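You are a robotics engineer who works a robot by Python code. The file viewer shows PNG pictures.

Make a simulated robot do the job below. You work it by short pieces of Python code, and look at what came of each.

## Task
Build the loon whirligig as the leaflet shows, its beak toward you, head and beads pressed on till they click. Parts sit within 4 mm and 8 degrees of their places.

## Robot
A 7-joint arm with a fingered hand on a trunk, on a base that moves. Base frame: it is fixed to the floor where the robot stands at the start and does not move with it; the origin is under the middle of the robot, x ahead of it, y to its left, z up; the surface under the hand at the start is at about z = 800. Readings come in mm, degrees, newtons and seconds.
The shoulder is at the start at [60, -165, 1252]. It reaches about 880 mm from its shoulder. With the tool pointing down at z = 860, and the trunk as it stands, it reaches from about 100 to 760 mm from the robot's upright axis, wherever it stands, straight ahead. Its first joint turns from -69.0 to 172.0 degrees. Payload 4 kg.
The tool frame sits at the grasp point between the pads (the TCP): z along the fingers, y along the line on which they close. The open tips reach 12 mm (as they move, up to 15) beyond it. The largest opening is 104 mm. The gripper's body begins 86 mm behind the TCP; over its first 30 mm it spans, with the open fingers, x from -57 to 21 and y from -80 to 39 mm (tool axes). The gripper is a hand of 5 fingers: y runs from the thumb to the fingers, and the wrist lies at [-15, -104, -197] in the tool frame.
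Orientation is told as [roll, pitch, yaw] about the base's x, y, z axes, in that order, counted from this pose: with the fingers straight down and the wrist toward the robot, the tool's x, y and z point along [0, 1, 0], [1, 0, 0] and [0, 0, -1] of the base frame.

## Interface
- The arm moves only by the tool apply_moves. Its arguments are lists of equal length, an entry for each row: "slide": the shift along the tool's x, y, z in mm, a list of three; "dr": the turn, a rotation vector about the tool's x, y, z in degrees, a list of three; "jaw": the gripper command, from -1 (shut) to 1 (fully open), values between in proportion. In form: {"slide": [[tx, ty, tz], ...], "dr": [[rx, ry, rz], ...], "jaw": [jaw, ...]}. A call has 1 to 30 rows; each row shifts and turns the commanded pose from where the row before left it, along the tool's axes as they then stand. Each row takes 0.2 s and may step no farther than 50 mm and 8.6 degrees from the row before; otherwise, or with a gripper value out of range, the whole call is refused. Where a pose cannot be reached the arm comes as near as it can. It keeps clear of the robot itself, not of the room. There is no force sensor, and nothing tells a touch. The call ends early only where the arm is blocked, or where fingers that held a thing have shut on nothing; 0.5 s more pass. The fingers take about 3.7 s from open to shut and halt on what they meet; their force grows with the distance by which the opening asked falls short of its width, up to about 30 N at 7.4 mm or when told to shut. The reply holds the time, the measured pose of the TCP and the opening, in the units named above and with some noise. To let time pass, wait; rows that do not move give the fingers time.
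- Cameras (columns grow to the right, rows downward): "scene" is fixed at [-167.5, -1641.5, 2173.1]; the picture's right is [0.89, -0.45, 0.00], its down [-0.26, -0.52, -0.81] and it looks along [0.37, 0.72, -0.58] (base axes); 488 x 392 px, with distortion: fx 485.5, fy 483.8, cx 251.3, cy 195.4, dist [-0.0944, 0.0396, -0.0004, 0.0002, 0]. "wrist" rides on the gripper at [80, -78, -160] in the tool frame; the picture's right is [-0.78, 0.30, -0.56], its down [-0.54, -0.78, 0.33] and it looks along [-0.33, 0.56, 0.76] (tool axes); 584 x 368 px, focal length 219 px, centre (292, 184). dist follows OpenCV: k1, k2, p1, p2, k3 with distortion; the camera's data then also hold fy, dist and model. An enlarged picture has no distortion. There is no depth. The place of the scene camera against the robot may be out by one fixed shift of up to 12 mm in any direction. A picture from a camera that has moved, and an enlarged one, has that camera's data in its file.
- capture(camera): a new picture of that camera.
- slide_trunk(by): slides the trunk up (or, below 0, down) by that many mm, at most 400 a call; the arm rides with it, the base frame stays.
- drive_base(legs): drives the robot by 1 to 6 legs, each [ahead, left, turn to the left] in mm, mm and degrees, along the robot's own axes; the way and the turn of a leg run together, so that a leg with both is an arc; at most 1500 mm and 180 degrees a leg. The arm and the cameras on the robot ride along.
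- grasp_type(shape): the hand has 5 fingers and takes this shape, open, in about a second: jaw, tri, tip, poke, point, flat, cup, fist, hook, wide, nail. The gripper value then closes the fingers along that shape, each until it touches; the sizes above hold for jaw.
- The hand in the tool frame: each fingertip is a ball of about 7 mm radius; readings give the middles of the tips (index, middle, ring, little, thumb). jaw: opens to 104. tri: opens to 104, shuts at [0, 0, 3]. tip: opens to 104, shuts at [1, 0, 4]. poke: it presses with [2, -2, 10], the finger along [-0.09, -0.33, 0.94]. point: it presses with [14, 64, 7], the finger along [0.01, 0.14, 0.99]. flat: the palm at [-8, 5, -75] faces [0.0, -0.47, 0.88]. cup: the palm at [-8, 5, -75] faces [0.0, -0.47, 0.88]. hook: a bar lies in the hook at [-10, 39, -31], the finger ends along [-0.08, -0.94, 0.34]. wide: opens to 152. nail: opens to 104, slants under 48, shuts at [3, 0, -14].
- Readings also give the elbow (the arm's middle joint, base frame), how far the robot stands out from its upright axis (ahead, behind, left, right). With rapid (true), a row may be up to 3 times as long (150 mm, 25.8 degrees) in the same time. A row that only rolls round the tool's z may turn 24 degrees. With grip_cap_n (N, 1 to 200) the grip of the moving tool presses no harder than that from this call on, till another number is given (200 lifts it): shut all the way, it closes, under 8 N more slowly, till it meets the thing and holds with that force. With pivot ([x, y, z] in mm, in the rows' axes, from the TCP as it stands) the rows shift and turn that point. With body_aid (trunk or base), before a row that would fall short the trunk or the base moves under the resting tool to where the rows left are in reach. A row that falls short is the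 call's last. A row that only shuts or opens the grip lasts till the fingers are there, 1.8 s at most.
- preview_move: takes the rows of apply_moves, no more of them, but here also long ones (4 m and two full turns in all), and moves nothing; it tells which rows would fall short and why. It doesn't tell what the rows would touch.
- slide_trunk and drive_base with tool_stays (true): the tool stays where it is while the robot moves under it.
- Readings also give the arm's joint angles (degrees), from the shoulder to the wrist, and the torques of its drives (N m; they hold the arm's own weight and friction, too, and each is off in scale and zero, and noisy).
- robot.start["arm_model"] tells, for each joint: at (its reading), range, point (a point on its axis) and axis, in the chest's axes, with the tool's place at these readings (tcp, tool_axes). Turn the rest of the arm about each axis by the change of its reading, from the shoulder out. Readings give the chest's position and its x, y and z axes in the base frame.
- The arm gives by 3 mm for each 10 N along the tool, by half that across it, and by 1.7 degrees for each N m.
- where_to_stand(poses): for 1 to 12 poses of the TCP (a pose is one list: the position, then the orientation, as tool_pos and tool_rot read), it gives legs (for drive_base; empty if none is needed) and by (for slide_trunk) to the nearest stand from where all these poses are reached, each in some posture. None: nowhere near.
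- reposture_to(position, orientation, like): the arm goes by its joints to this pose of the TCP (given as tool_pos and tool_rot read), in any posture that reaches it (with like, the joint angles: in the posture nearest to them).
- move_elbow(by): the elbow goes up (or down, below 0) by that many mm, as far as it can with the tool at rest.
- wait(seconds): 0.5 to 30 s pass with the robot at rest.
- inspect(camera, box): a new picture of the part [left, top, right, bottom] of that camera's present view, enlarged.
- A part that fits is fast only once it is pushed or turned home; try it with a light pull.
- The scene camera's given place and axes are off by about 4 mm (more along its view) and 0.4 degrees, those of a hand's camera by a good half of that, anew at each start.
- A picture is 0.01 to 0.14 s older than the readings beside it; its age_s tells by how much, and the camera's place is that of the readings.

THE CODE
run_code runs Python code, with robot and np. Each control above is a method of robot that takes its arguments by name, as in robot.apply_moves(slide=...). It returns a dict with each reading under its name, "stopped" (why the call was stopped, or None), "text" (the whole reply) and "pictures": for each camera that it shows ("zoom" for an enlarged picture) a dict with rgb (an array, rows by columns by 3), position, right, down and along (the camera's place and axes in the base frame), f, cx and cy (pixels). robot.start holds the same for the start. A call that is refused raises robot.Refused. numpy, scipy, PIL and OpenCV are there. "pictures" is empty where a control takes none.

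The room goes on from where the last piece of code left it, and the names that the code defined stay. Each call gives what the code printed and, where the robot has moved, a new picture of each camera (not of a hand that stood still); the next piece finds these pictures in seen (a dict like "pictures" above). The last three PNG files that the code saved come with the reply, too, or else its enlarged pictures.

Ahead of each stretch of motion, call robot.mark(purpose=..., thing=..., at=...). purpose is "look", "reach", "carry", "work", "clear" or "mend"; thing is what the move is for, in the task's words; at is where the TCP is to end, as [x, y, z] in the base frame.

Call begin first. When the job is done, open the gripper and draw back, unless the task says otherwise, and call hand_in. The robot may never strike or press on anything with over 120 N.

Request:
begin()

```text
The code runs in /workdir/runs/start0.
time_s: 0.0
tool_pos: [388.3, 41.3, 987.6]
tool_rot: [0.3, 0.1, -0.1]
grip_width: 103.4
shape: jaw
fingertips: [[6.5, 58.3, 3.5], [-11.2, 58.8, 3.4], [-27.6, 59.1, 0.3], [-42.9, 57.0, -18.6], [-0.8, -58.8, 2.2]]
joint angles: [11.9, -9.7, -36.4, 129.1, -23.0, -112.7, 22.5]
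joint torques: [9.07, -5.28, -0.69, 5.41, -0.39, 0.4, -0.07]
elbow: [144.0, -97.2, 931.2]
trunk travel left (down, up): [-747.0, 163.0]
robot x, y, heading: [-1.5, -0.8, 0.1]
stands out: [464.0, 244.0, 240.0, 240.0]
chest position: [-23.8, 0.4, 1254.8]
chest axes: [[0.9998, -0.0002, 0.0188], [0.0002, 1.0, -0.0004], [-0.0188, 0.0004, 0.9998]]
at 0 s; pictures: scene, wrist
```

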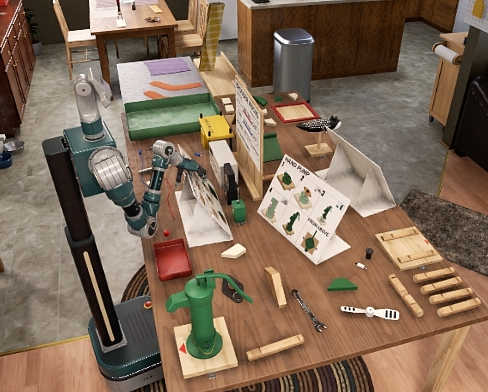

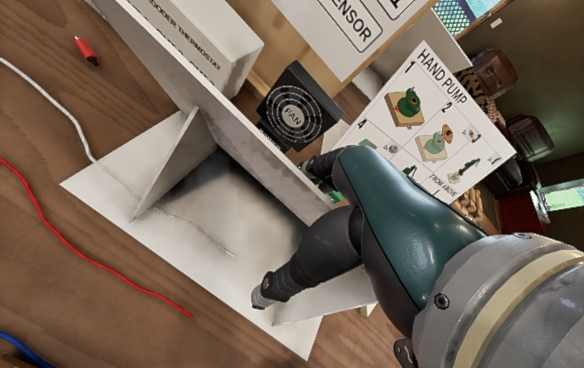

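```python
from PIL import Image
import json
print(robot.start.keys())
print(robot.start['arm_model'])
r=robot.inspect(camera='scene',box=[230,70,410,220])
print({k:v for k,v in r['pictures']['zoom'].items() if k!='rgb'}, r['pictures']['zoom']['rgb'].shape)
r=robot.inspect(camera='scene',box=[280,200,488,370])
r=robot.inspect(camera='scene',box=[110,50,290,250])
```

```text
dict_keys(['stopped', 'text', 'time_s', 'tool_pos', 'tool_rot', 'grip_width', 'shape', 'fingertips', 'joint angles', 'joint torques', 'elbow', 'trunk travel left (down, up)', 'robot x, y, heading', 'stands out', 'chest position', 'chest axes', 'pictures', 'arm_model'])
{'at': [11.85, -9.67, -36.4, 129.05, -22.99, -112.65, 22.52], 'range': [[-66.0, 170.0], [-23.0, 147.0], [-147.0, 147.0], [2.0, 144.0], [-164.0, 164.0], [-115.0, 115.0], [-172.0, 172.0]], 'point': [[83.5, -95.5, -4.1], [83.5, -165.5, -4.2], [102.3, -148.3, -102.9], [161.6, -96.6, -328.4], [223.7, -50.9, -258.1], [328.9, 24.8, -83.3], [360.2, 25.0, -128.6]], 'axis': [[0.0, -1.0, -0.0004], [-0.9824, 0.0001, -0.187], [0.1843, 0.1683, -0.9683], [0.6082, -0.7935, -0.0222], [0.4835, 0.3481, 0.8032], [0.314, -0.9254, 0.2121], [0.5679, 0.0041, -0.8231]], 'slides': [False, False, False, False, False, False, False], 'tcp': [425.1, 40.9, -284.7], 'tool_axes': [[0.0014, 1.0, 0.0059], [0.9991, -0.0011, -0.0418], [-0.0418, 0.006, -0.9991]]}
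{'position': array([ -167.5, -1641.5,  2173.1]), 'right': array([ 0.8916, -0.4528,  0.    ]), 'down': array([-0.2643, -0.5206, -0.8119]), 'along': array([ 0.3676,  0.7239, -0.5838]), 'f': 1245.2, 'cx': 64.8, 'cy': 327.5, 'age_s': 0.09} (392, 488, 3)
at 0 s; pictures: 002_zoom.png, 003_zoom.png, 004_zoom.png
```

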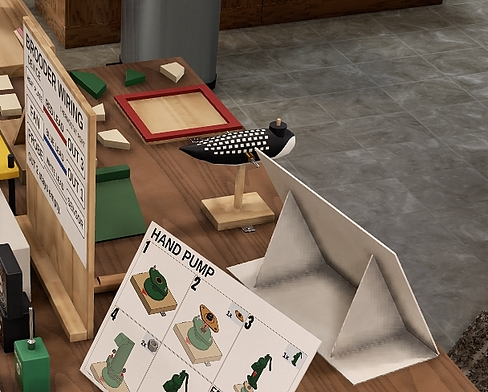

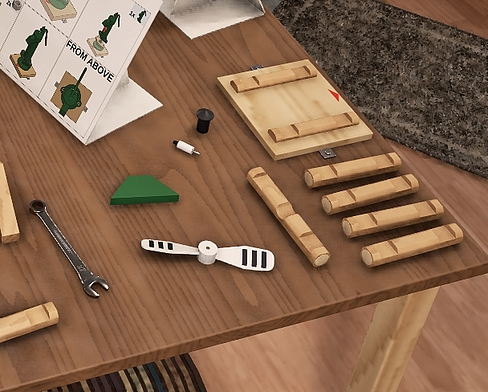

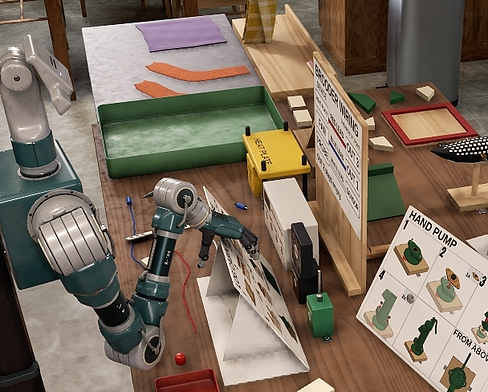

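```python
import cv2, os
def zoom(box,name,cam='scene',scale=2):
    r=robot.inspect(camera=cam,box=box)
    p=r['pictures']['zoom']
    im=Image.fromarray(p['rgb']).resize((p['rgb'].shape[1]*scale,p['rgb'].shape[0]*scale),Image.LANCZOS)
    im.save(name)
    return p
z1=zoom([160,160,260,250],'a1.png')
z2=zoom([280,95,360,165],'a2.png')
z3=zoom([130,210,290,340],'a3.png')
```

```text
at 0 s; pictures: a1.png, a2.png, a3.png
```

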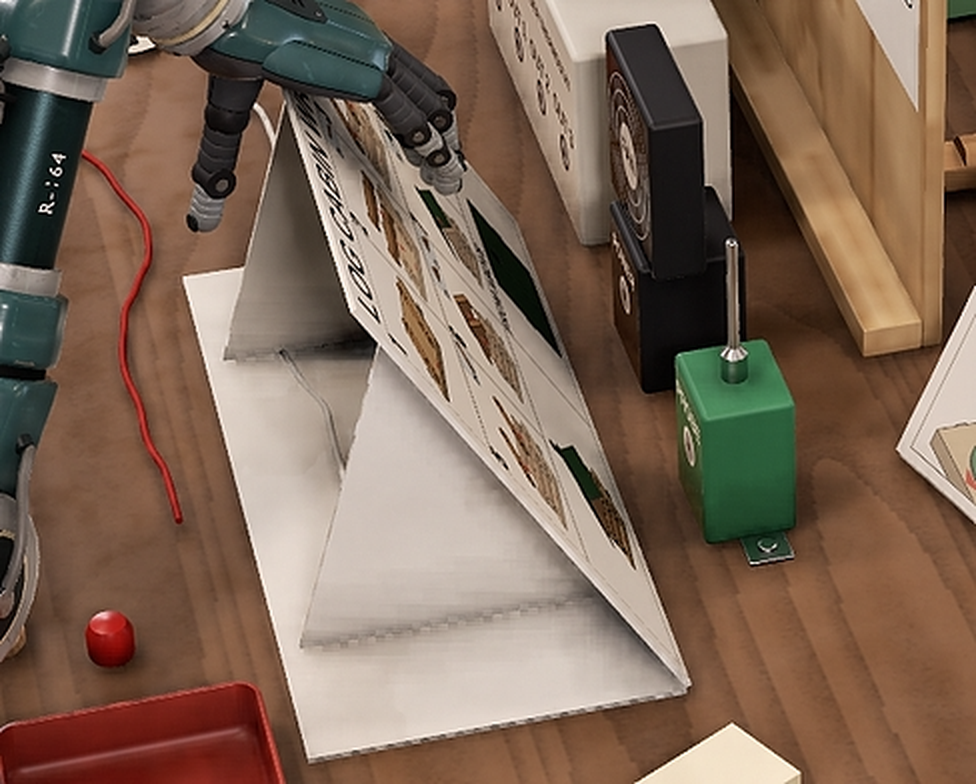

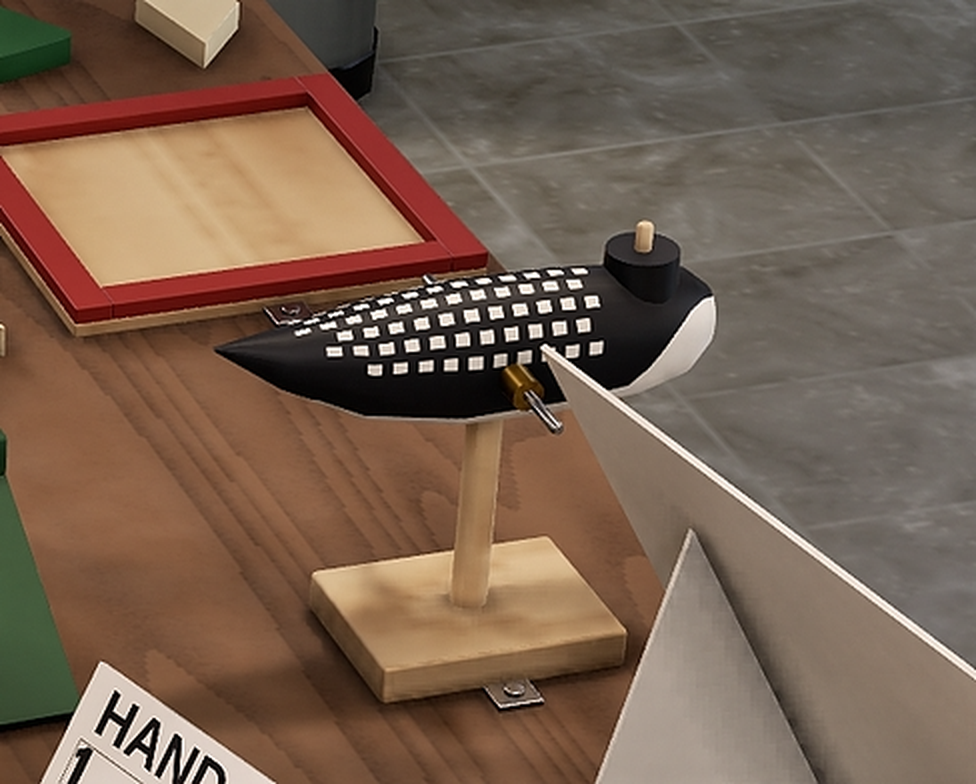

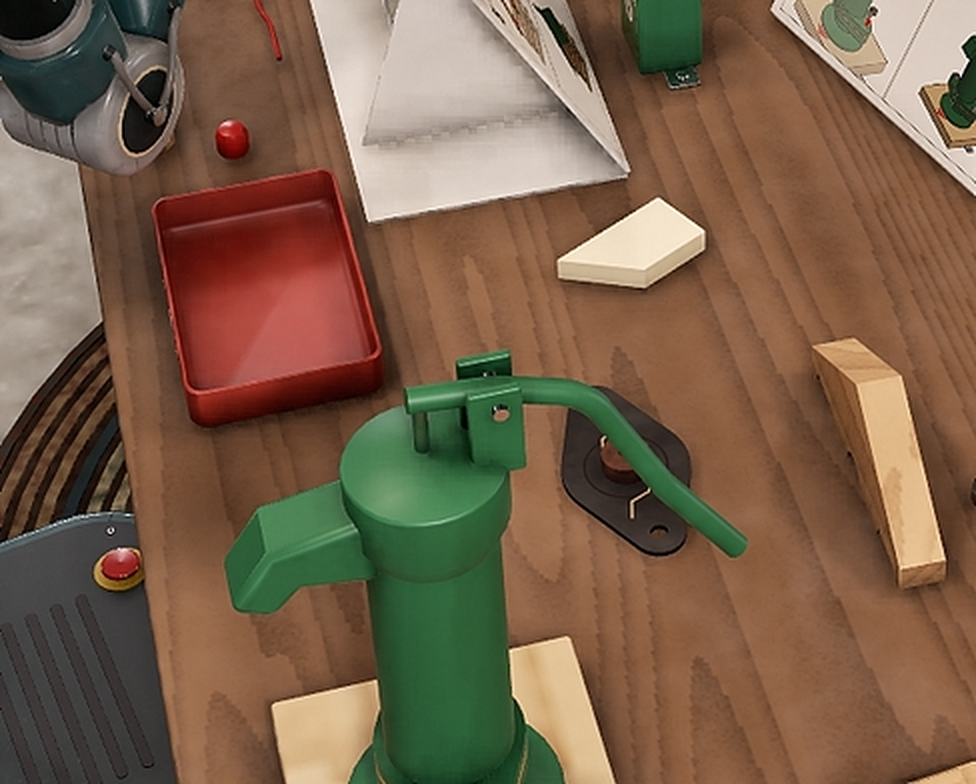

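```python
sc=robot.start['pictures']['scene']
print({k:v for k,v in sc.items() if k!='rgb'})
def ray(p,u,v):
    fx=p['f']; fy=p.get('fy',fx)
    if 'dist' in p and p['dist'] is not None:
        K=np.array([[fx,0,p['cx']],[0,fy,p['cy']],[0,0,1]])
        x,y=cv2.undistortPoints(np.array([[[u,v]]],float),K,np.array(p['dist'],float))[0,0]
    else:
        x=(u-p['cx'])/fx;y=(v-p['cy'])/fy
    d=np.array(p['along'])+x*np.array(p['right'])+y*np.array(p['down'])
    return np.array(p['position'],float),d/np.linalg.norm(d)
def onz(p,u,v,z=800):
    o,d=ray(p,u,v); return o+d*(z-o[2])/d[2]
def proj(p,P):
    P=np.atleast_2d(np.array(P,float))-np.array(p['position'])
    x=P@np.array(p['right']);y=P@np.array(p['down']);z=P@np.array(p['along'])
    x=x/z;y=y/z
    fx=p['f']; fy=p.get('fy',fx)
    if 'dist' in p and p['dist'] is not None:
        k1,k2,p1,p2,k3=p['dist'];r2=x*x+y*y
        f=1+k1*r2+k2*r2*r2+k3*r2**3
        x,y=x*f+2*p1*x*y+p2*(r2+2*x*x),y*f+p1*(r2+2*y*y)+2*p2*x*y
    return np.stack([x*fx+p['cx'],y*fy+p['cy']],1)
np.set_printoptions(precision=1,suppress=True,linewidth=160)
for n,(u,v) in dict(edgeL1=(123,115),edgeL2=(143,250),edgeL3=(163,380),edgeR1=(302,93),edgeR2=(398,205),edgeR3=(486,296),front1=(487,318),front2=(240,386),loonbase=(318,150),wing=(370,312),bead=(369,256),plug=(361,266),leaf1=(397,207),leaf2=(363,217),leaf3=(322,172)).items():
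    print(n,onz(sc,u,v))
for n,(u,v) in dict(bin=(293,100),rug=(430,200),cab=(455,140),cart=(440,120),fridge=(460,150),island=(330,78),island2=(395,72),leg=(430,392)).items():
    print(n,onz(sc,u,v,0))
Image.fromarray(sc['rgb']).resize((1464,1176),Image.LANCZOS).save('sc.png')
z=zoom([225,80,325,165],'a2.png')
z=zoom([330,235,410,330],'a3.png')
```

```text
{'position': array([ -167.5, -1641.5,  2173.1]), 'right': array([ 0.8916, -0.4528,  0.    ]), 'down': array([-0.2643, -0.5206, -0.8119]), 'along': array([ 0.3676,  0.7239, -0.5838]), 'f': 485.5, 'cx': 251.3, 'cy': 195.4, 'fy': 483.8, 'dist': array([-0.0944,  0.0396, -0.0004,  0.0002,  0.    ]), 'model': 'radial', 'age_s': 0.09}
edgeL1 [ 366.6 1216.8  800. ]
edgeL2 [111.8 -84.8 800. ]
edgeL3 [ -14.5 -716.3  800. ]
edgeR1 [1560.5  987.4  800. ]
edgeR2 [1283.1 -324.6  800. ]
edgeR3 [1198.3 -936.4  800. ]
front1 [ 1115.8 -1015.    800. ]
front2 [ 196.6 -845.7  800. ]
loonbase [1226.8  281.1  800. ]
wing [ 752.2 -789.3  800. ]
bead [ 936.8 -545.6  800. ]
plug [ 870.6 -578.3  800. ]
leaf1 [1268.2 -334.8  800. ]
leaf2 [1076.4 -322.5  800. ]
leaf3 [1120.    81.1  800. ]
bin [2384.5 2405.8    0. ]
rug [2393.4  379.1    0. ]
cab [3291.   984.5    0. ]
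cart [3466.2 1353.4    0. ]
fridge [3191.6  828.6    0. ]
island [3091.5 2742.1    0. ]
island2 [3920.3 2558.1    0. ]
leg [1232.  -851.3    0. ]
at 0 s; pictures: sc.png, a2.png, a3.png
```

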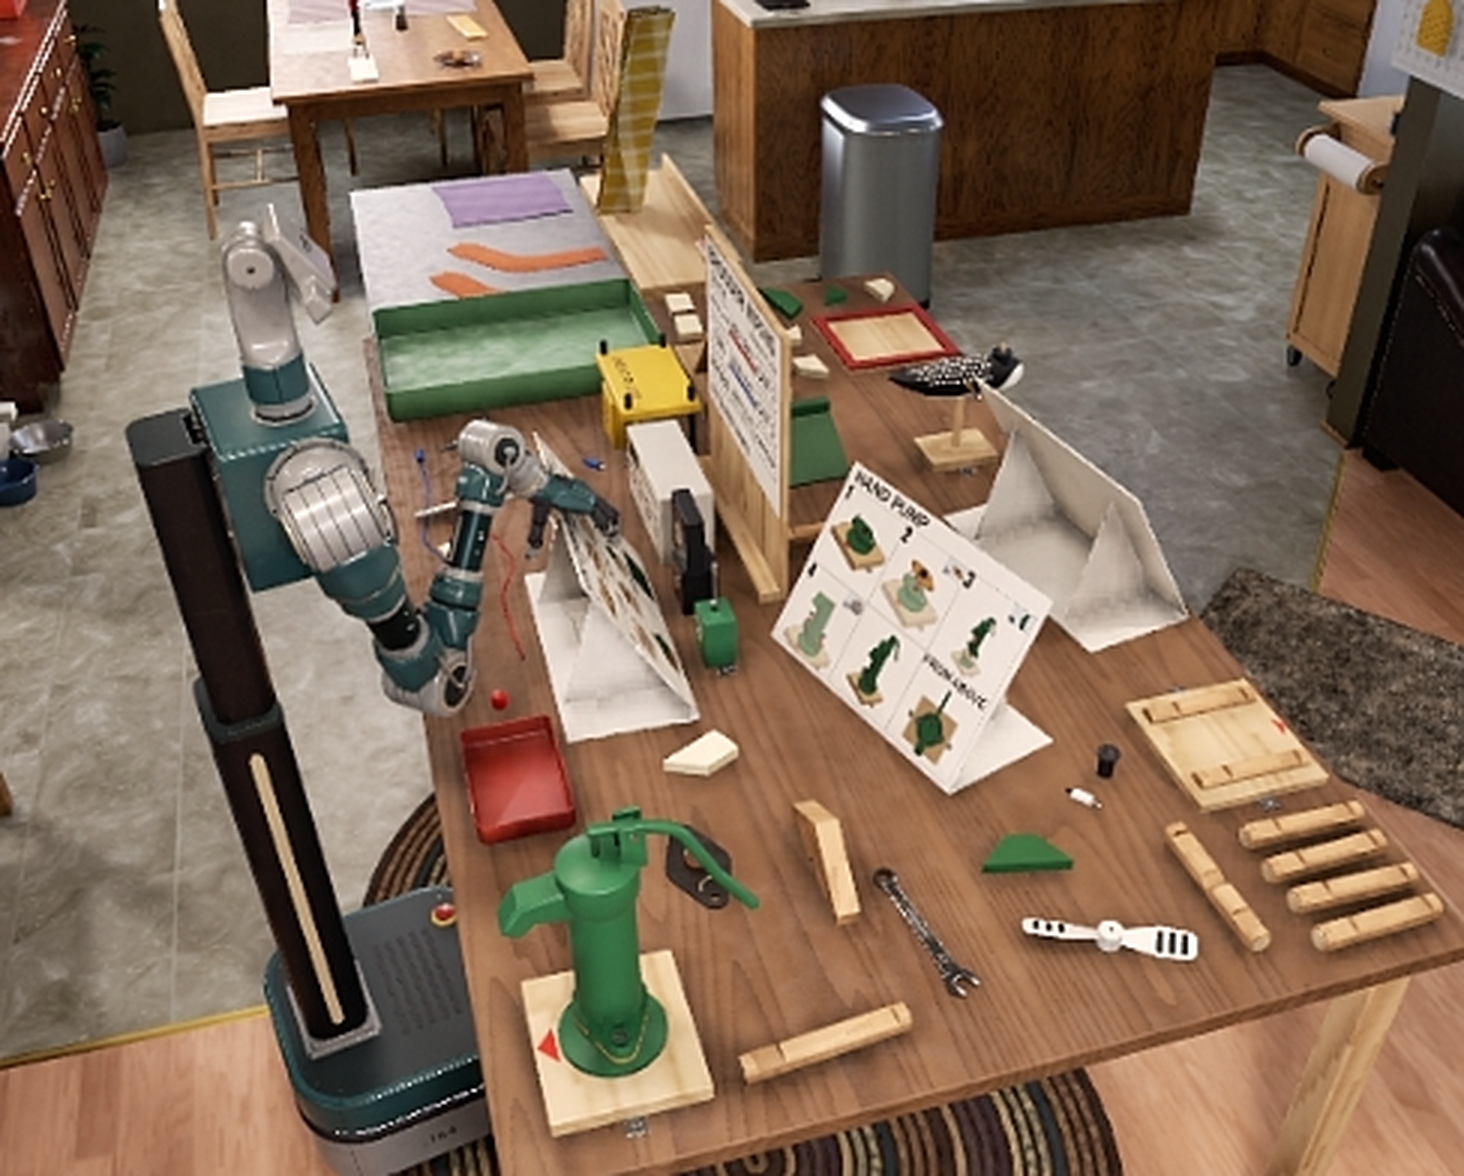

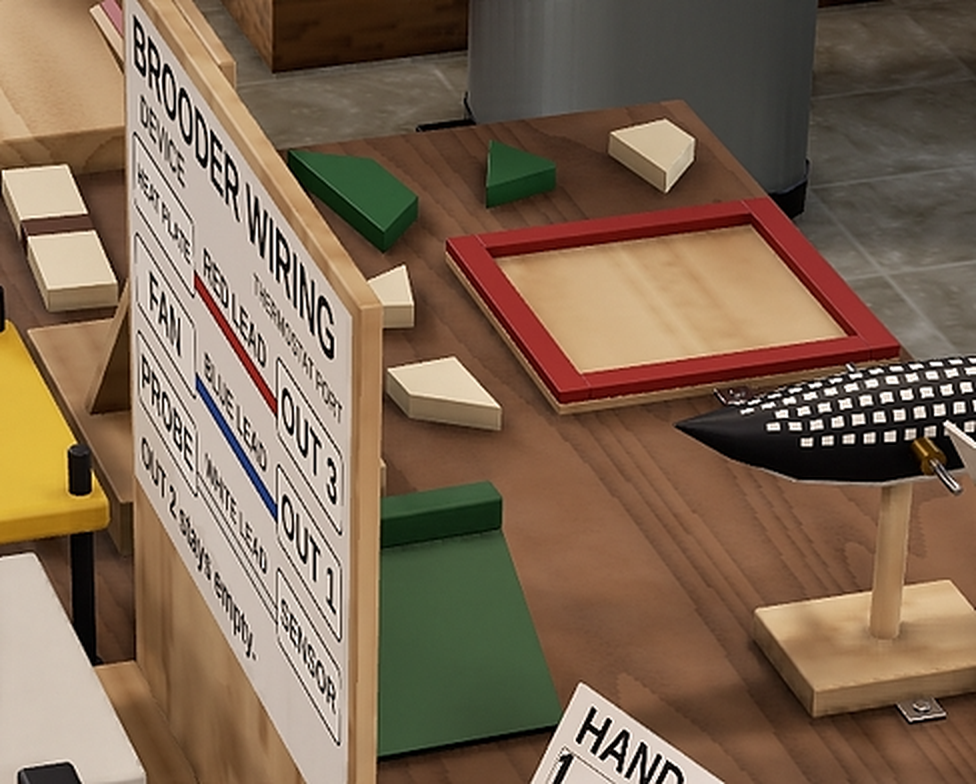

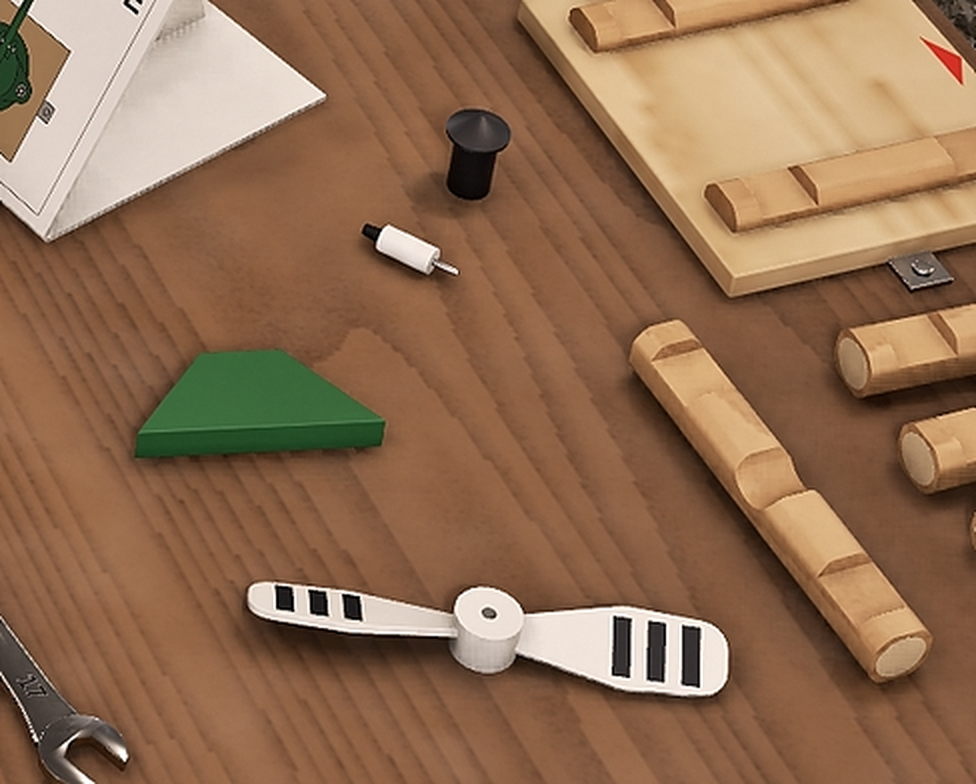

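```python
z=zoom([120,135,202,201],'a1.png')
z=zoom([125,190,207,256],'a2.png')
z=zoom([85,0,185,60],'a3.png')
```

```text
at 0 s; pictures: a1.png, a2.png, a3.png
```

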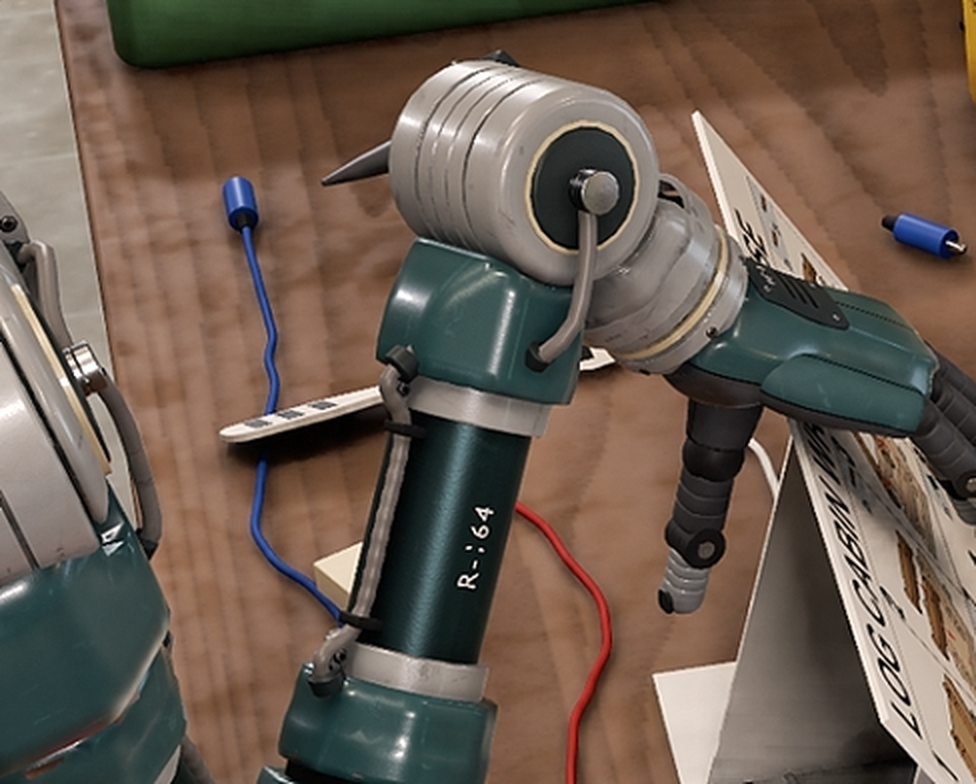

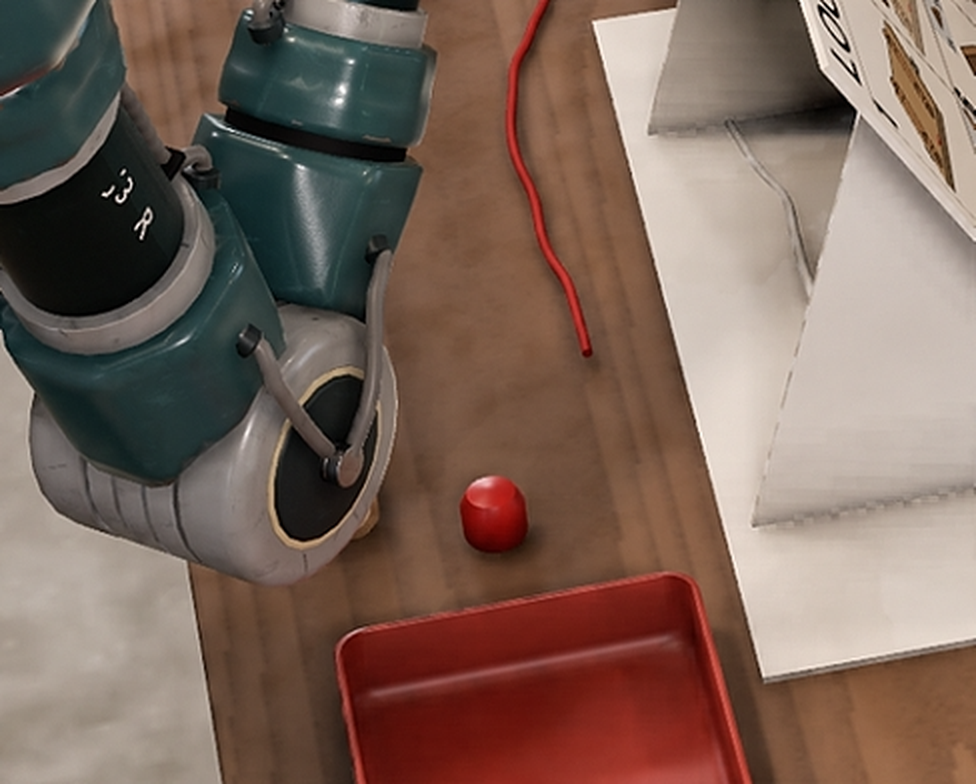

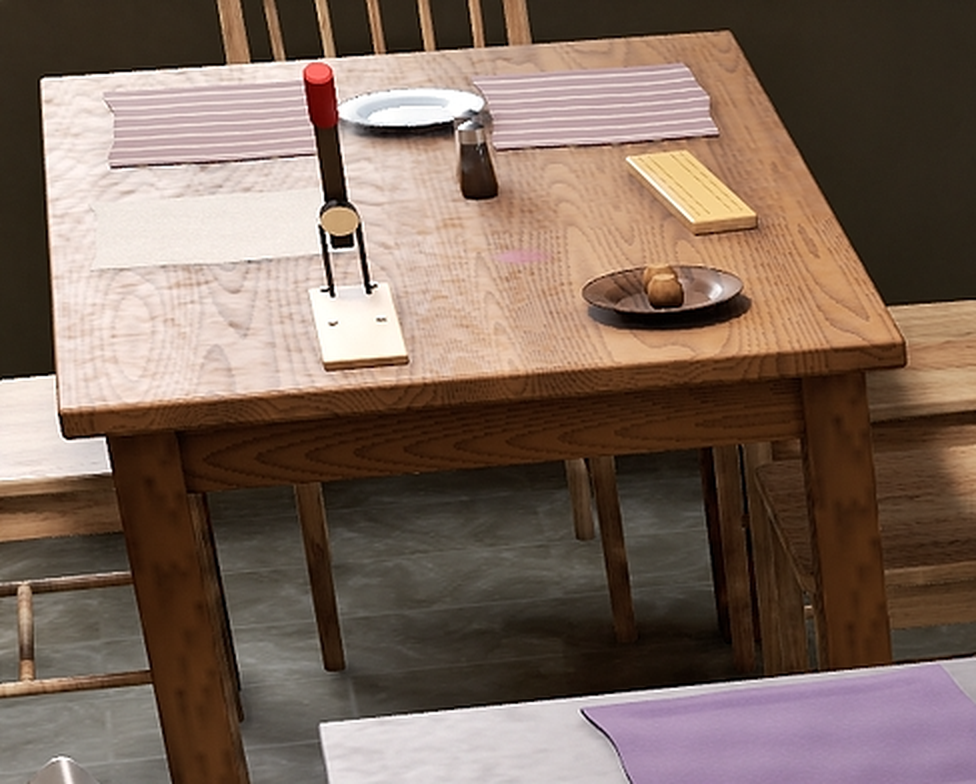

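```python
np.set_printoptions(precision=2,suppress=True,linewidth=160)
for i in range(4):
    r=robot.capture(camera='wrist')
    print(r.keys(), r['text'])
    print({k:v for k,v in r['pictures']['wrist'].items() if k!='rgb'})
r=robot.preview_move(slide=[[0,0,-50]],dr=[[0,0,0]],jaw=[1])
print(r)
print([m for m in dir(robot) if not m.startswith('_')])
z=zoom([250,145,355,270],'a1.png')
z=zoom([310,115,405,225],'a2.png')
z=zoom([350,20,488,300],'a3.png')
```

```text
dict_keys(['stopped', 'text', 'taken', 'pictures']) taken
{'position': array([ 310.9,  121. , 1148.3]), 'right': array([ 0.3 , -0.78,  0.55]), 'down': array([-0.78, -0.53, -0.33]), 'along': array([ 0.55, -0.33, -0.76]), 'f': 219.1, 'cx': 292.0, 'cy': 184.0, 'age_s': 0.117}
dict_keys(['stopped', 'text', 'taken', 'pictures']) taken
{'position': array([ 310.9,  121. , 1148.3]), 'right': array([ 0.3 , -0.78,  0.55]), 'down': array([-0.78, -0.53, -0.33]), 'along': array([ 0.55, -0.33, -0.76]), 'f': 219.1, 'cx': 292.0, 'cy': 184.0, 'age_s': 0.117}
dict_keys(['stopped', 'text', 'taken', 'pictures']) taken
{'position': array([ 310.9,  121. , 1148.3]), 'right': array([ 0.3 , -0.78,  0.55]), 'down': array([-0.78, -0.53, -0.33]), 'along': array([ 0.55, -0.33, -0.76]), 'f': 219.1, 'cx': 292.0, 'cy': 184.0, 'age_s': 0.117}
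dict_keys(['stopped', 'text', 'taken', 'pictures']) taken
{'position': array([ 310.9,  121. , 1148.3]), 'right': array([ 0.3 , -0.78,  0.55]), 'down': array([-0.78, -0.53, -0.33]), 'along': array([ 0.55, -0.33, -0.76]), 'f': 219.1, 'cx': 292.0, 'cy': 184.0, 'age_s': 0.117}
{'stopped': None, 'text': "would fall short: row 1 (row 1: the arm would meet the robot's body; short by 44.0 mm and 0.0 degrees; another posture of the arm reaches the last pose; with body_aid the robot looks for a place from which the rows are in reach)\nfingertips at the last pose, as now bent (base frame): [[448.0, 46.0, 1033.0], [449.0, 29.0, 1032.0], [449.0, 12.0, 1036.0], [447.0, -3.0, 1055.0], [331.0, 41.0, 1035.0]]", 'would fall short': "row 1 (row 1: the arm would meet the robot's body; short by 44.0 mm and 0.0 degrees; another posture of the arm reaches the last pose; with body_aid the robot looks for a place from which the rows are in reach)", 'fingertips at the last pose, as now bent (base frame)': [[448.0, 46.0, 1033.0], [449.0, 29.0, 1032.0], [449.0, 12.0, 1036.0], [447.0, -3.0, 1055.0], [331.0, 41.0, 1035.0]], 'pictures': {}}
['Refused', 'start']
at 0 s; pictures: scene, wrist, a1.png, a2.png, a3.png
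```

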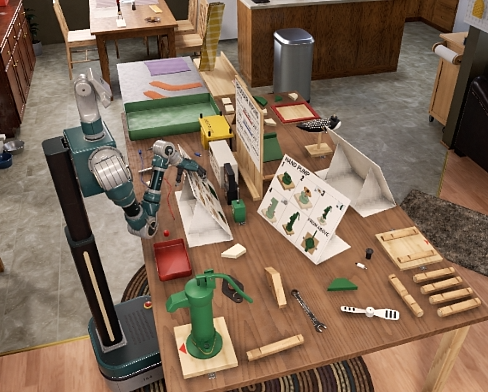

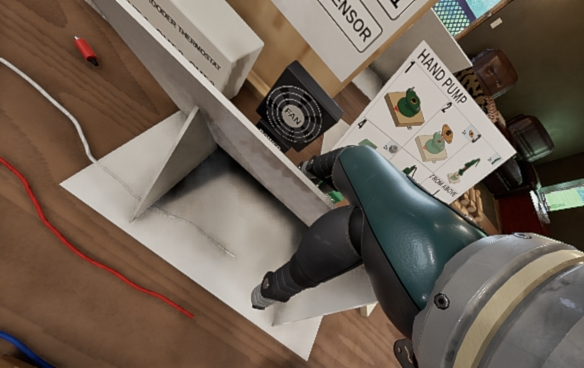

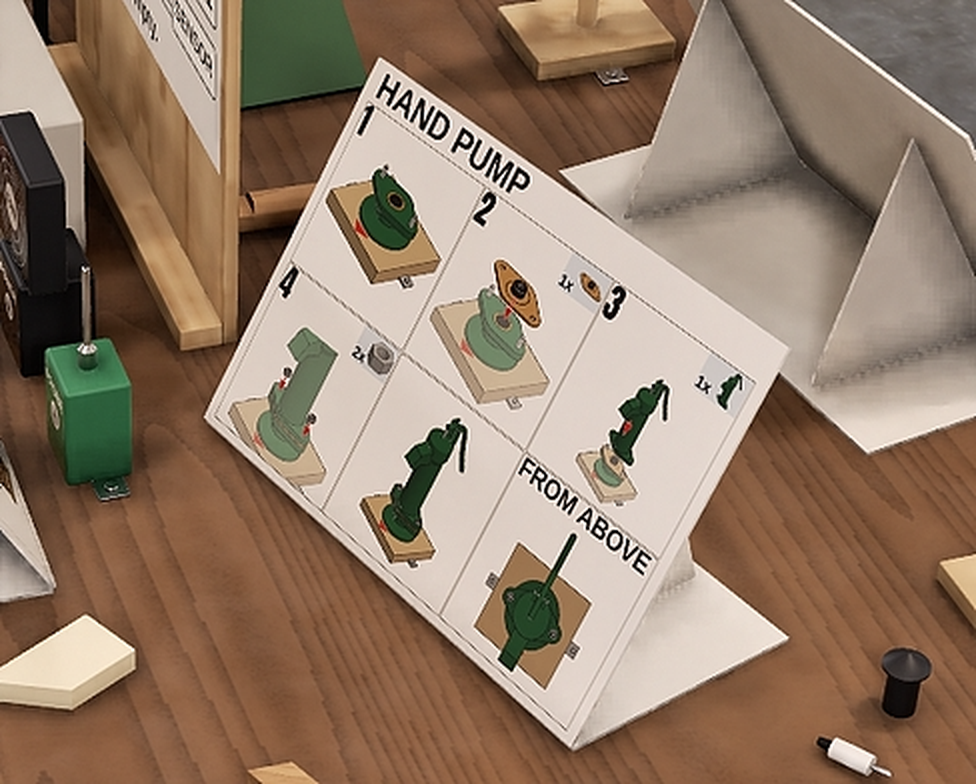

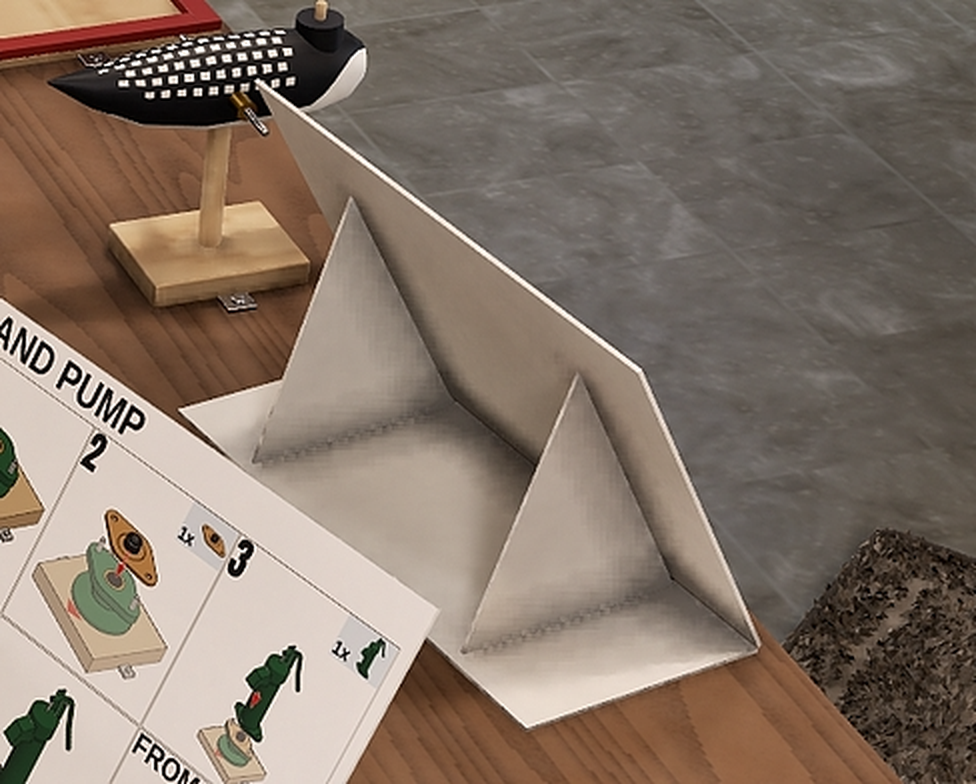

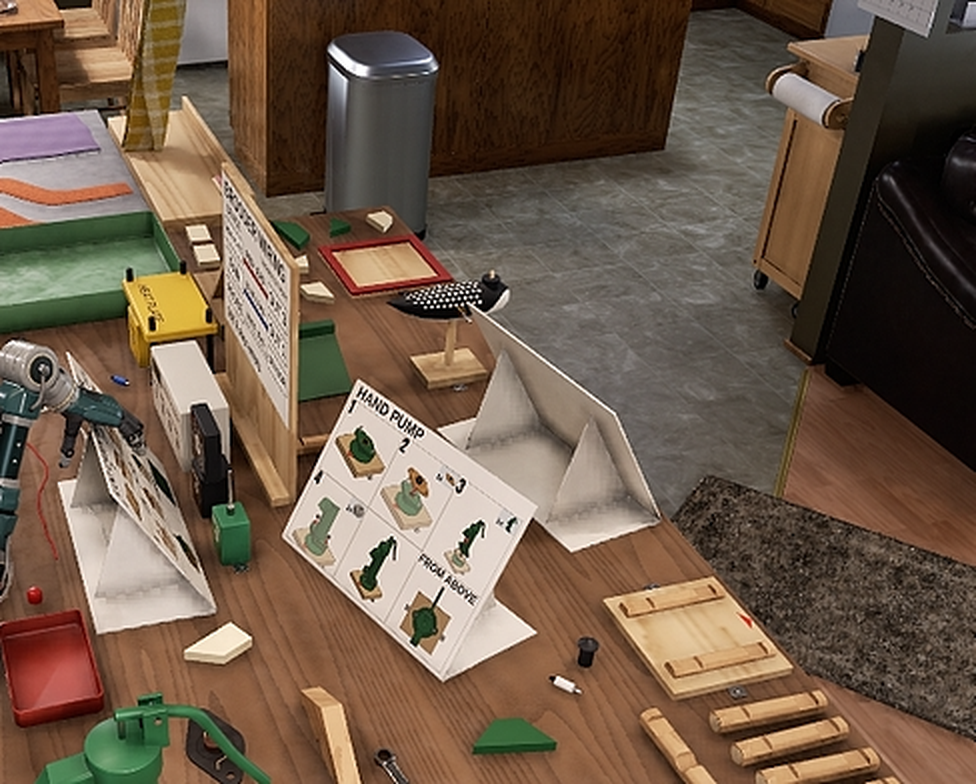

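```python
from scipy.spatial.transform import Rotation as Rot, Slerp
from scipy.optimize import least_squares
def tri(*obs):
    A=np.zeros((3,3));b=np.zeros(3);rs=[]
    for p,u,v in obs:
        o,d=ray(p,u,v);M=np.eye(3)-np.outer(d,d);A+=M;b+=M@o;rs.append((o,M))
    X=np.linalg.solve(A,b)
    return X,np.array([np.linalg.norm(M@(X-o)) for o,M in rs])
def zoom(box,name,cam='scene',scale=2,gamma=1.0):
    r=robot.inspect(camera=cam,box=[int(round(b)) for b in box])
    p=dict(r['pictures']['zoom'])
    return big(p,name,scale,gamma)
def big(p,name,scale=2,gamma=1.0):
    p=dict(p)
    im=Image.fromarray(p['rgb']).resize((p['rgb'].shape[1]*scale,p['rgb'].shape[0]*scale),Image.LANCZOS)
    p['rgb']=np.array(im)
    if name: Image.fromarray((255*(p['rgb']/255.)**gamma).astype(np.uint8)).save(name)
    for k in ('f','fy','cx','cy'):
        if k in p: p[k]=p[k]*scale
    return p
def half(p,u,v): return (p,u/2,v/2)
w0=robot.start['pictures']['wrist']
th=np.radians(-11.3);U=np.array([np.cos(th),np.sin(th),0]);V=np.array([-np.sin(th),np.cos(th),0]);Z=np.array([0,0,1.])
T=np.stack([U,V,Z],1)
uv=lambda P: np.array(P)@T
xy=lambda q: T@np.array(q,float)
print('cabin leaflet')
for n,a,b in [('back far',(183,277),(60,184)),('back near',(309,760),(307,360)),('gusset foot',(225,358),(130,221))]:
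    X,e=tri(half(z1,*a),(w0,*b));print(n,X,uv(X),e)
for n,a in [('front near',(689,688)),('back near',(309,760)),('back far',(183,277))]:
    X=onz(*half(z1,*a),802);print(n,X,uv(X))
for zz in (960,980,1000,1020):
    print(zz,uv(onz(*half(z1,352,312),zz)))
zl=zoom([310,115,405,225],None)
print('loon leaflet')
for n,a in [('front near',(759,647)),('back near',(527,726)),('back far',(180,410))]:
    X=onz(zl,*a,802);print(n,X,uv(X))
for zz in (960,980,1000,1020):
    print(zz,uv(onz(zl,642,371,zz)),uv(onz(zl,260,81,zz)))
print('loon')
for n,a,zz in [('b1',(386,701),800),('b2',(625,662),800),('b3',(311,606),800),('t1',(386,670),820),('t2',(626,631),820),('t3',(312,574),820),('t4',(548,537),820),('post',(469,600),820)]:
    X=onz(*half(z2,*a),zz);print(n,X,uv(X))
for zz in (940,950,960,970,980):
    print(zz,uv(onz(*half(z2,558,428),zz)),uv(onz(*half(z2,428,277),zz)))
for zz in (1000,1010,1020,1030,1040):
    print(zz,uv(onz(*half(z2,645,224),zz)),uv(onz(*half(z2,643,249),zz)))
zh=zoom([120,135,202,201],None)
for zz in (840,850,860,870,880): print(zz,'beak',uv(onz(zh,323,183,zz)),uv(onz(zh,390,158,zz)),uv(onz(zh,500,52,zz)))
print('wing',uv(onz(zh,222,433,810)),uv(onz(zh,615,358,810)))
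print('bead',uv(onz(*half(z1,110,640),810)))
```

```text
cabin leaflet
back far [371.   243.95 810.18] [316.01 311.92 810.18] [0.44 0.44]
back near [ 292.09 -161.38  803.74] [ 318.05 -101.02  803.74] [1.01 1.01]
gusset foot [366.78 163.26 808.13] [327.68 231.96 808.13] [0. 0.]
front near [ 479.46 -194.95  802.  ] [508.36 -97.22 802.  ]
back near [ 291.66 -159.42  802.  ] [317.24 -99.18 802.  ]
back far [374.68 255.24 802.  ] [317.4  323.71 802.  ]
960 [375.18  44.67 960.  ]
980 [371.59  16.86 980.  ]
1000 [ 368.    -10.96 1000.  ]
1020 [ 364.41  -38.77 1020.  ]
loon leaflet
front near [1267.59 -327.09  802.  ] [1307.11  -72.37  802.  ]
back near [1076.34 -325.51  802.  ] [1119.25 -108.29  802.  ]
back far [1081.41   93.71  802.  ] [1042.09  303.8   802.  ]
960 [1253.43   41.27  960.  ] [1169.84  493.46  960.  ]
980 [1235.36   13.51  980.  ] [1153.15  458.25  980.  ]
1000 [1217.29  -14.25 1000.  ] [1136.46  423.03 1000.  ]
1020 [1199.22  -42.01 1020.  ] [1119.77  387.82 1020.  ]
loon
b1 [1147.59  228.91  800.  ] [1080.49  449.34  800.  ]
b2 [1274.21  206.56  800.  ] [1209.03  452.23  800.  ]
b3 [1163.88  324.55  800.  ] [1077.73  546.31  800.  ]
t1 [1144.28  226.4   820.  ] [1077.74  446.23  820.  ]
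t2 [1270.83  204.24  820.  ] [1206.18  449.29  820.  ]
t3 [1161.93  322.87  820.  ] [1076.14  544.29  820.  ]
t4 [1289.43  300.41  820.  ] [1205.57  547.25  820.  ]
post [1218.22  265.13  820.  ] [1142.65  498.7   820.  ]
940 [1158.5  450.2  940. ] [1157.52  616.03  940.  ]
950 [1150.38  433.23  950.  ] [1149.41  597.71  950.  ]
960 [1142.26  416.26  960.  ] [1141.3  579.4  960. ]
970 [1134.14  399.29  970.  ] [1133.19  561.08  970.  ]
980 [1126.02  382.32  980.  ] [1125.08  542.76  980.  ]
1000 [1232.35  530.7  1000.  ] [1220.48  505.88 1000.  ]
1010 [1223.18  512.17 1010.  ] [1211.41  487.57 1010.  ]
1020 [1214.02  493.65 1020.  ] [1202.35  469.25 1020.  ]
1030 [1204.86  475.12 1030.  ] [1193.29  450.94 1030.  ]
1040 [1195.69  456.6  1040.  ] [1184.23  432.62 1040.  ]
840 beak [223.64 701.48 840.  ] [255.89 716.2  840.  ] [317.62 803.43 840.  ]
850 beak [223.14 683.89 850.  ] [255.15 698.5  850.  ] [316.41 785.09 850.  ]
860 beak [222.64 666.31 860.  ] [254.41 680.81 860.  ] [315.21 766.74 860.  ]
870 beak [222.15 648.73 870.  ] [253.67 663.12 870.  ] [314.01 748.39 870.  ]
880 beak [221.65 631.14 880.  ] [252.93 645.42 880.  ] [312.81 730.04 880.  ]
wing [160.53 547.06 810.  ] [335.96 562.41 810.  ]
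bead [235.3   7.6 810. ]
at 0 s; pictures: 022_zoom.png, 023_zoom.png
```

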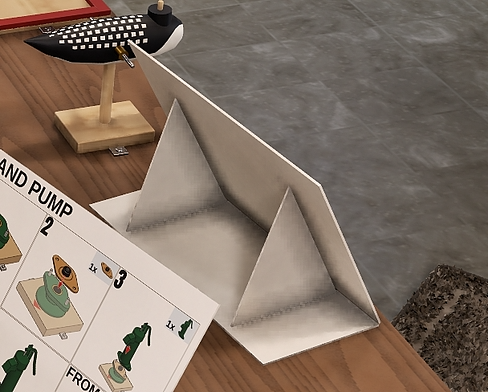

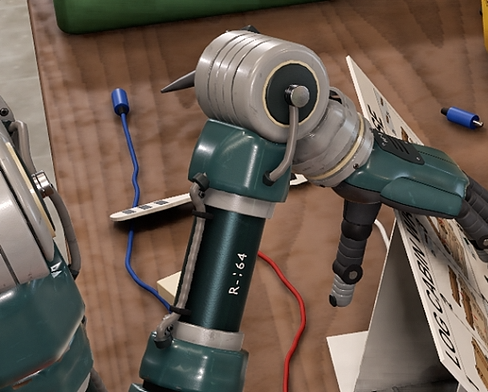

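```python
robot.mark(purpose='reach',thing='head',at=[416,600,870])
r=robot.slide_trunk(by=150)
print(r['text'])
last=r
zh=zoom([120,120,202,186],'a1.png',gamma=0.8)
zb=zoom([125,190,207,256],'a2.png')
```

```text
time_s: 2.4
tool_pos: [389.0, 39.9, 1136.9]
tool_rot: [0.4, 0.4, 0.0]
grip_width: 103.4
shape: jaw
fingertips: [[6.5, 58.3, 3.5], [-11.2, 58.8, 3.4], [-27.6, 59.1, 0.3], [-42.9, 57.0, -18.6], [-0.8, -58.8, 2.2]]
joint angles: [11.8, -9.7, -35.8, 128.8, -22.6, -112.2, 22.3]
joint torques: [9.47, -5.98, -0.05, 5.56, -0.32, 0.29, -0.07]
elbow: [144.8, -96.9, 1079.3]
trunk travel left (down, up): [-897.0, 13.0]
robot x, y, heading: [-1.5, -0.8, 0.1]
stands out: [464.0, 245.0, 240.0, 240.0]
chest position: [-27.8, 1.1, 1404.3]
chest axes: [[0.9998, -0.0004, 0.0191], [0.0004, 1.0, -0.0005], [-0.0191, 0.0005, 0.9998]]
at 2 s; pictures: scene, wrist, a1.png, a2.png
```

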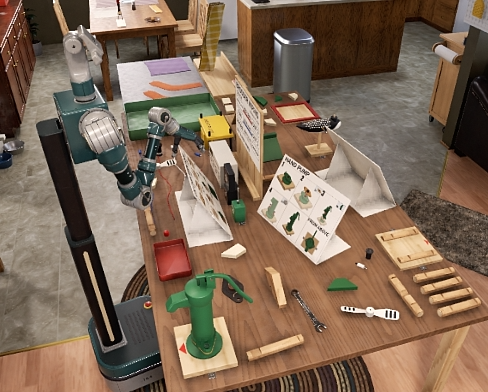

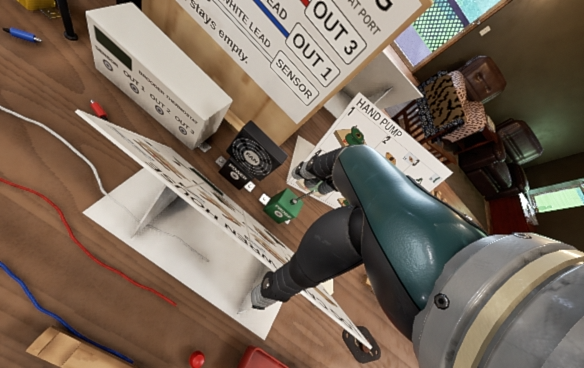

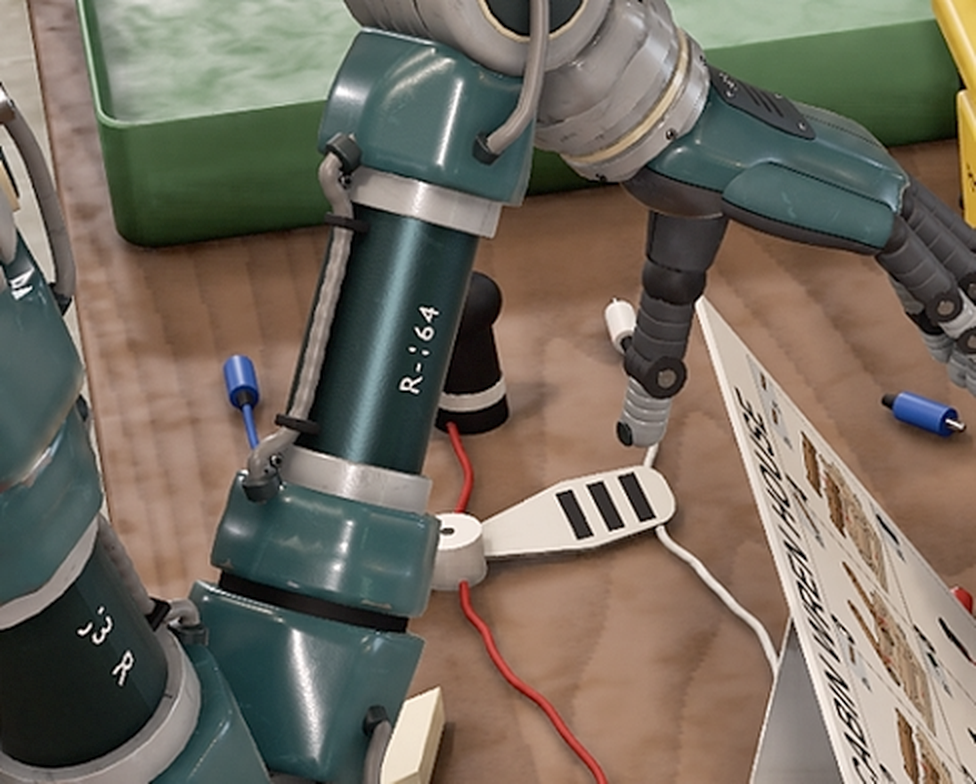

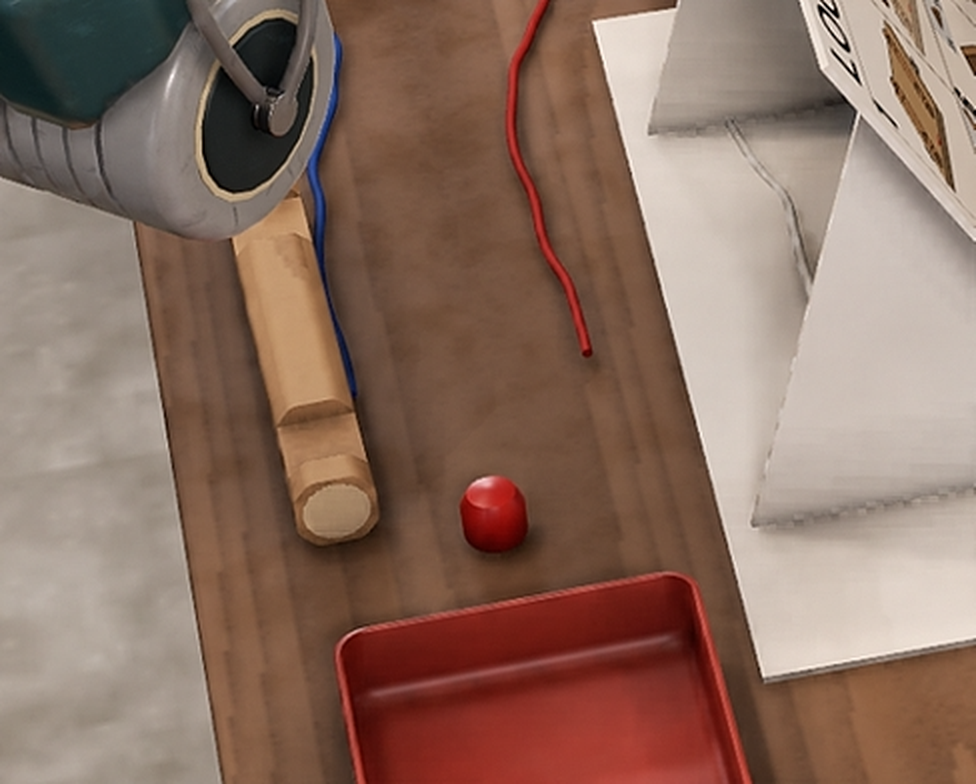

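```python
print(uv(onz(zh,474,415,801)),onz(zh,474,415,801), uv(onz(zh,436,418,801)),uv(onz(zh,510,412,801)))
w1=seen['wrist']
wa=zoom([380,0,584,240],'a1.png','wrist',gamma=0.6)
wb=zoom([150,300,260,368],'a2.png','wrist')
wc=zoom([230,130,420,368],'a3.png','wrist',gamma=0.7)
```

```text
[288.34 701.27 801.  ] [420.16 631.18 801.  ] [270.9  703.32 801.  ] [304.92 699.47 801.  ]
at 2 s; pictures: a1.png, a2.png, a3.png
```

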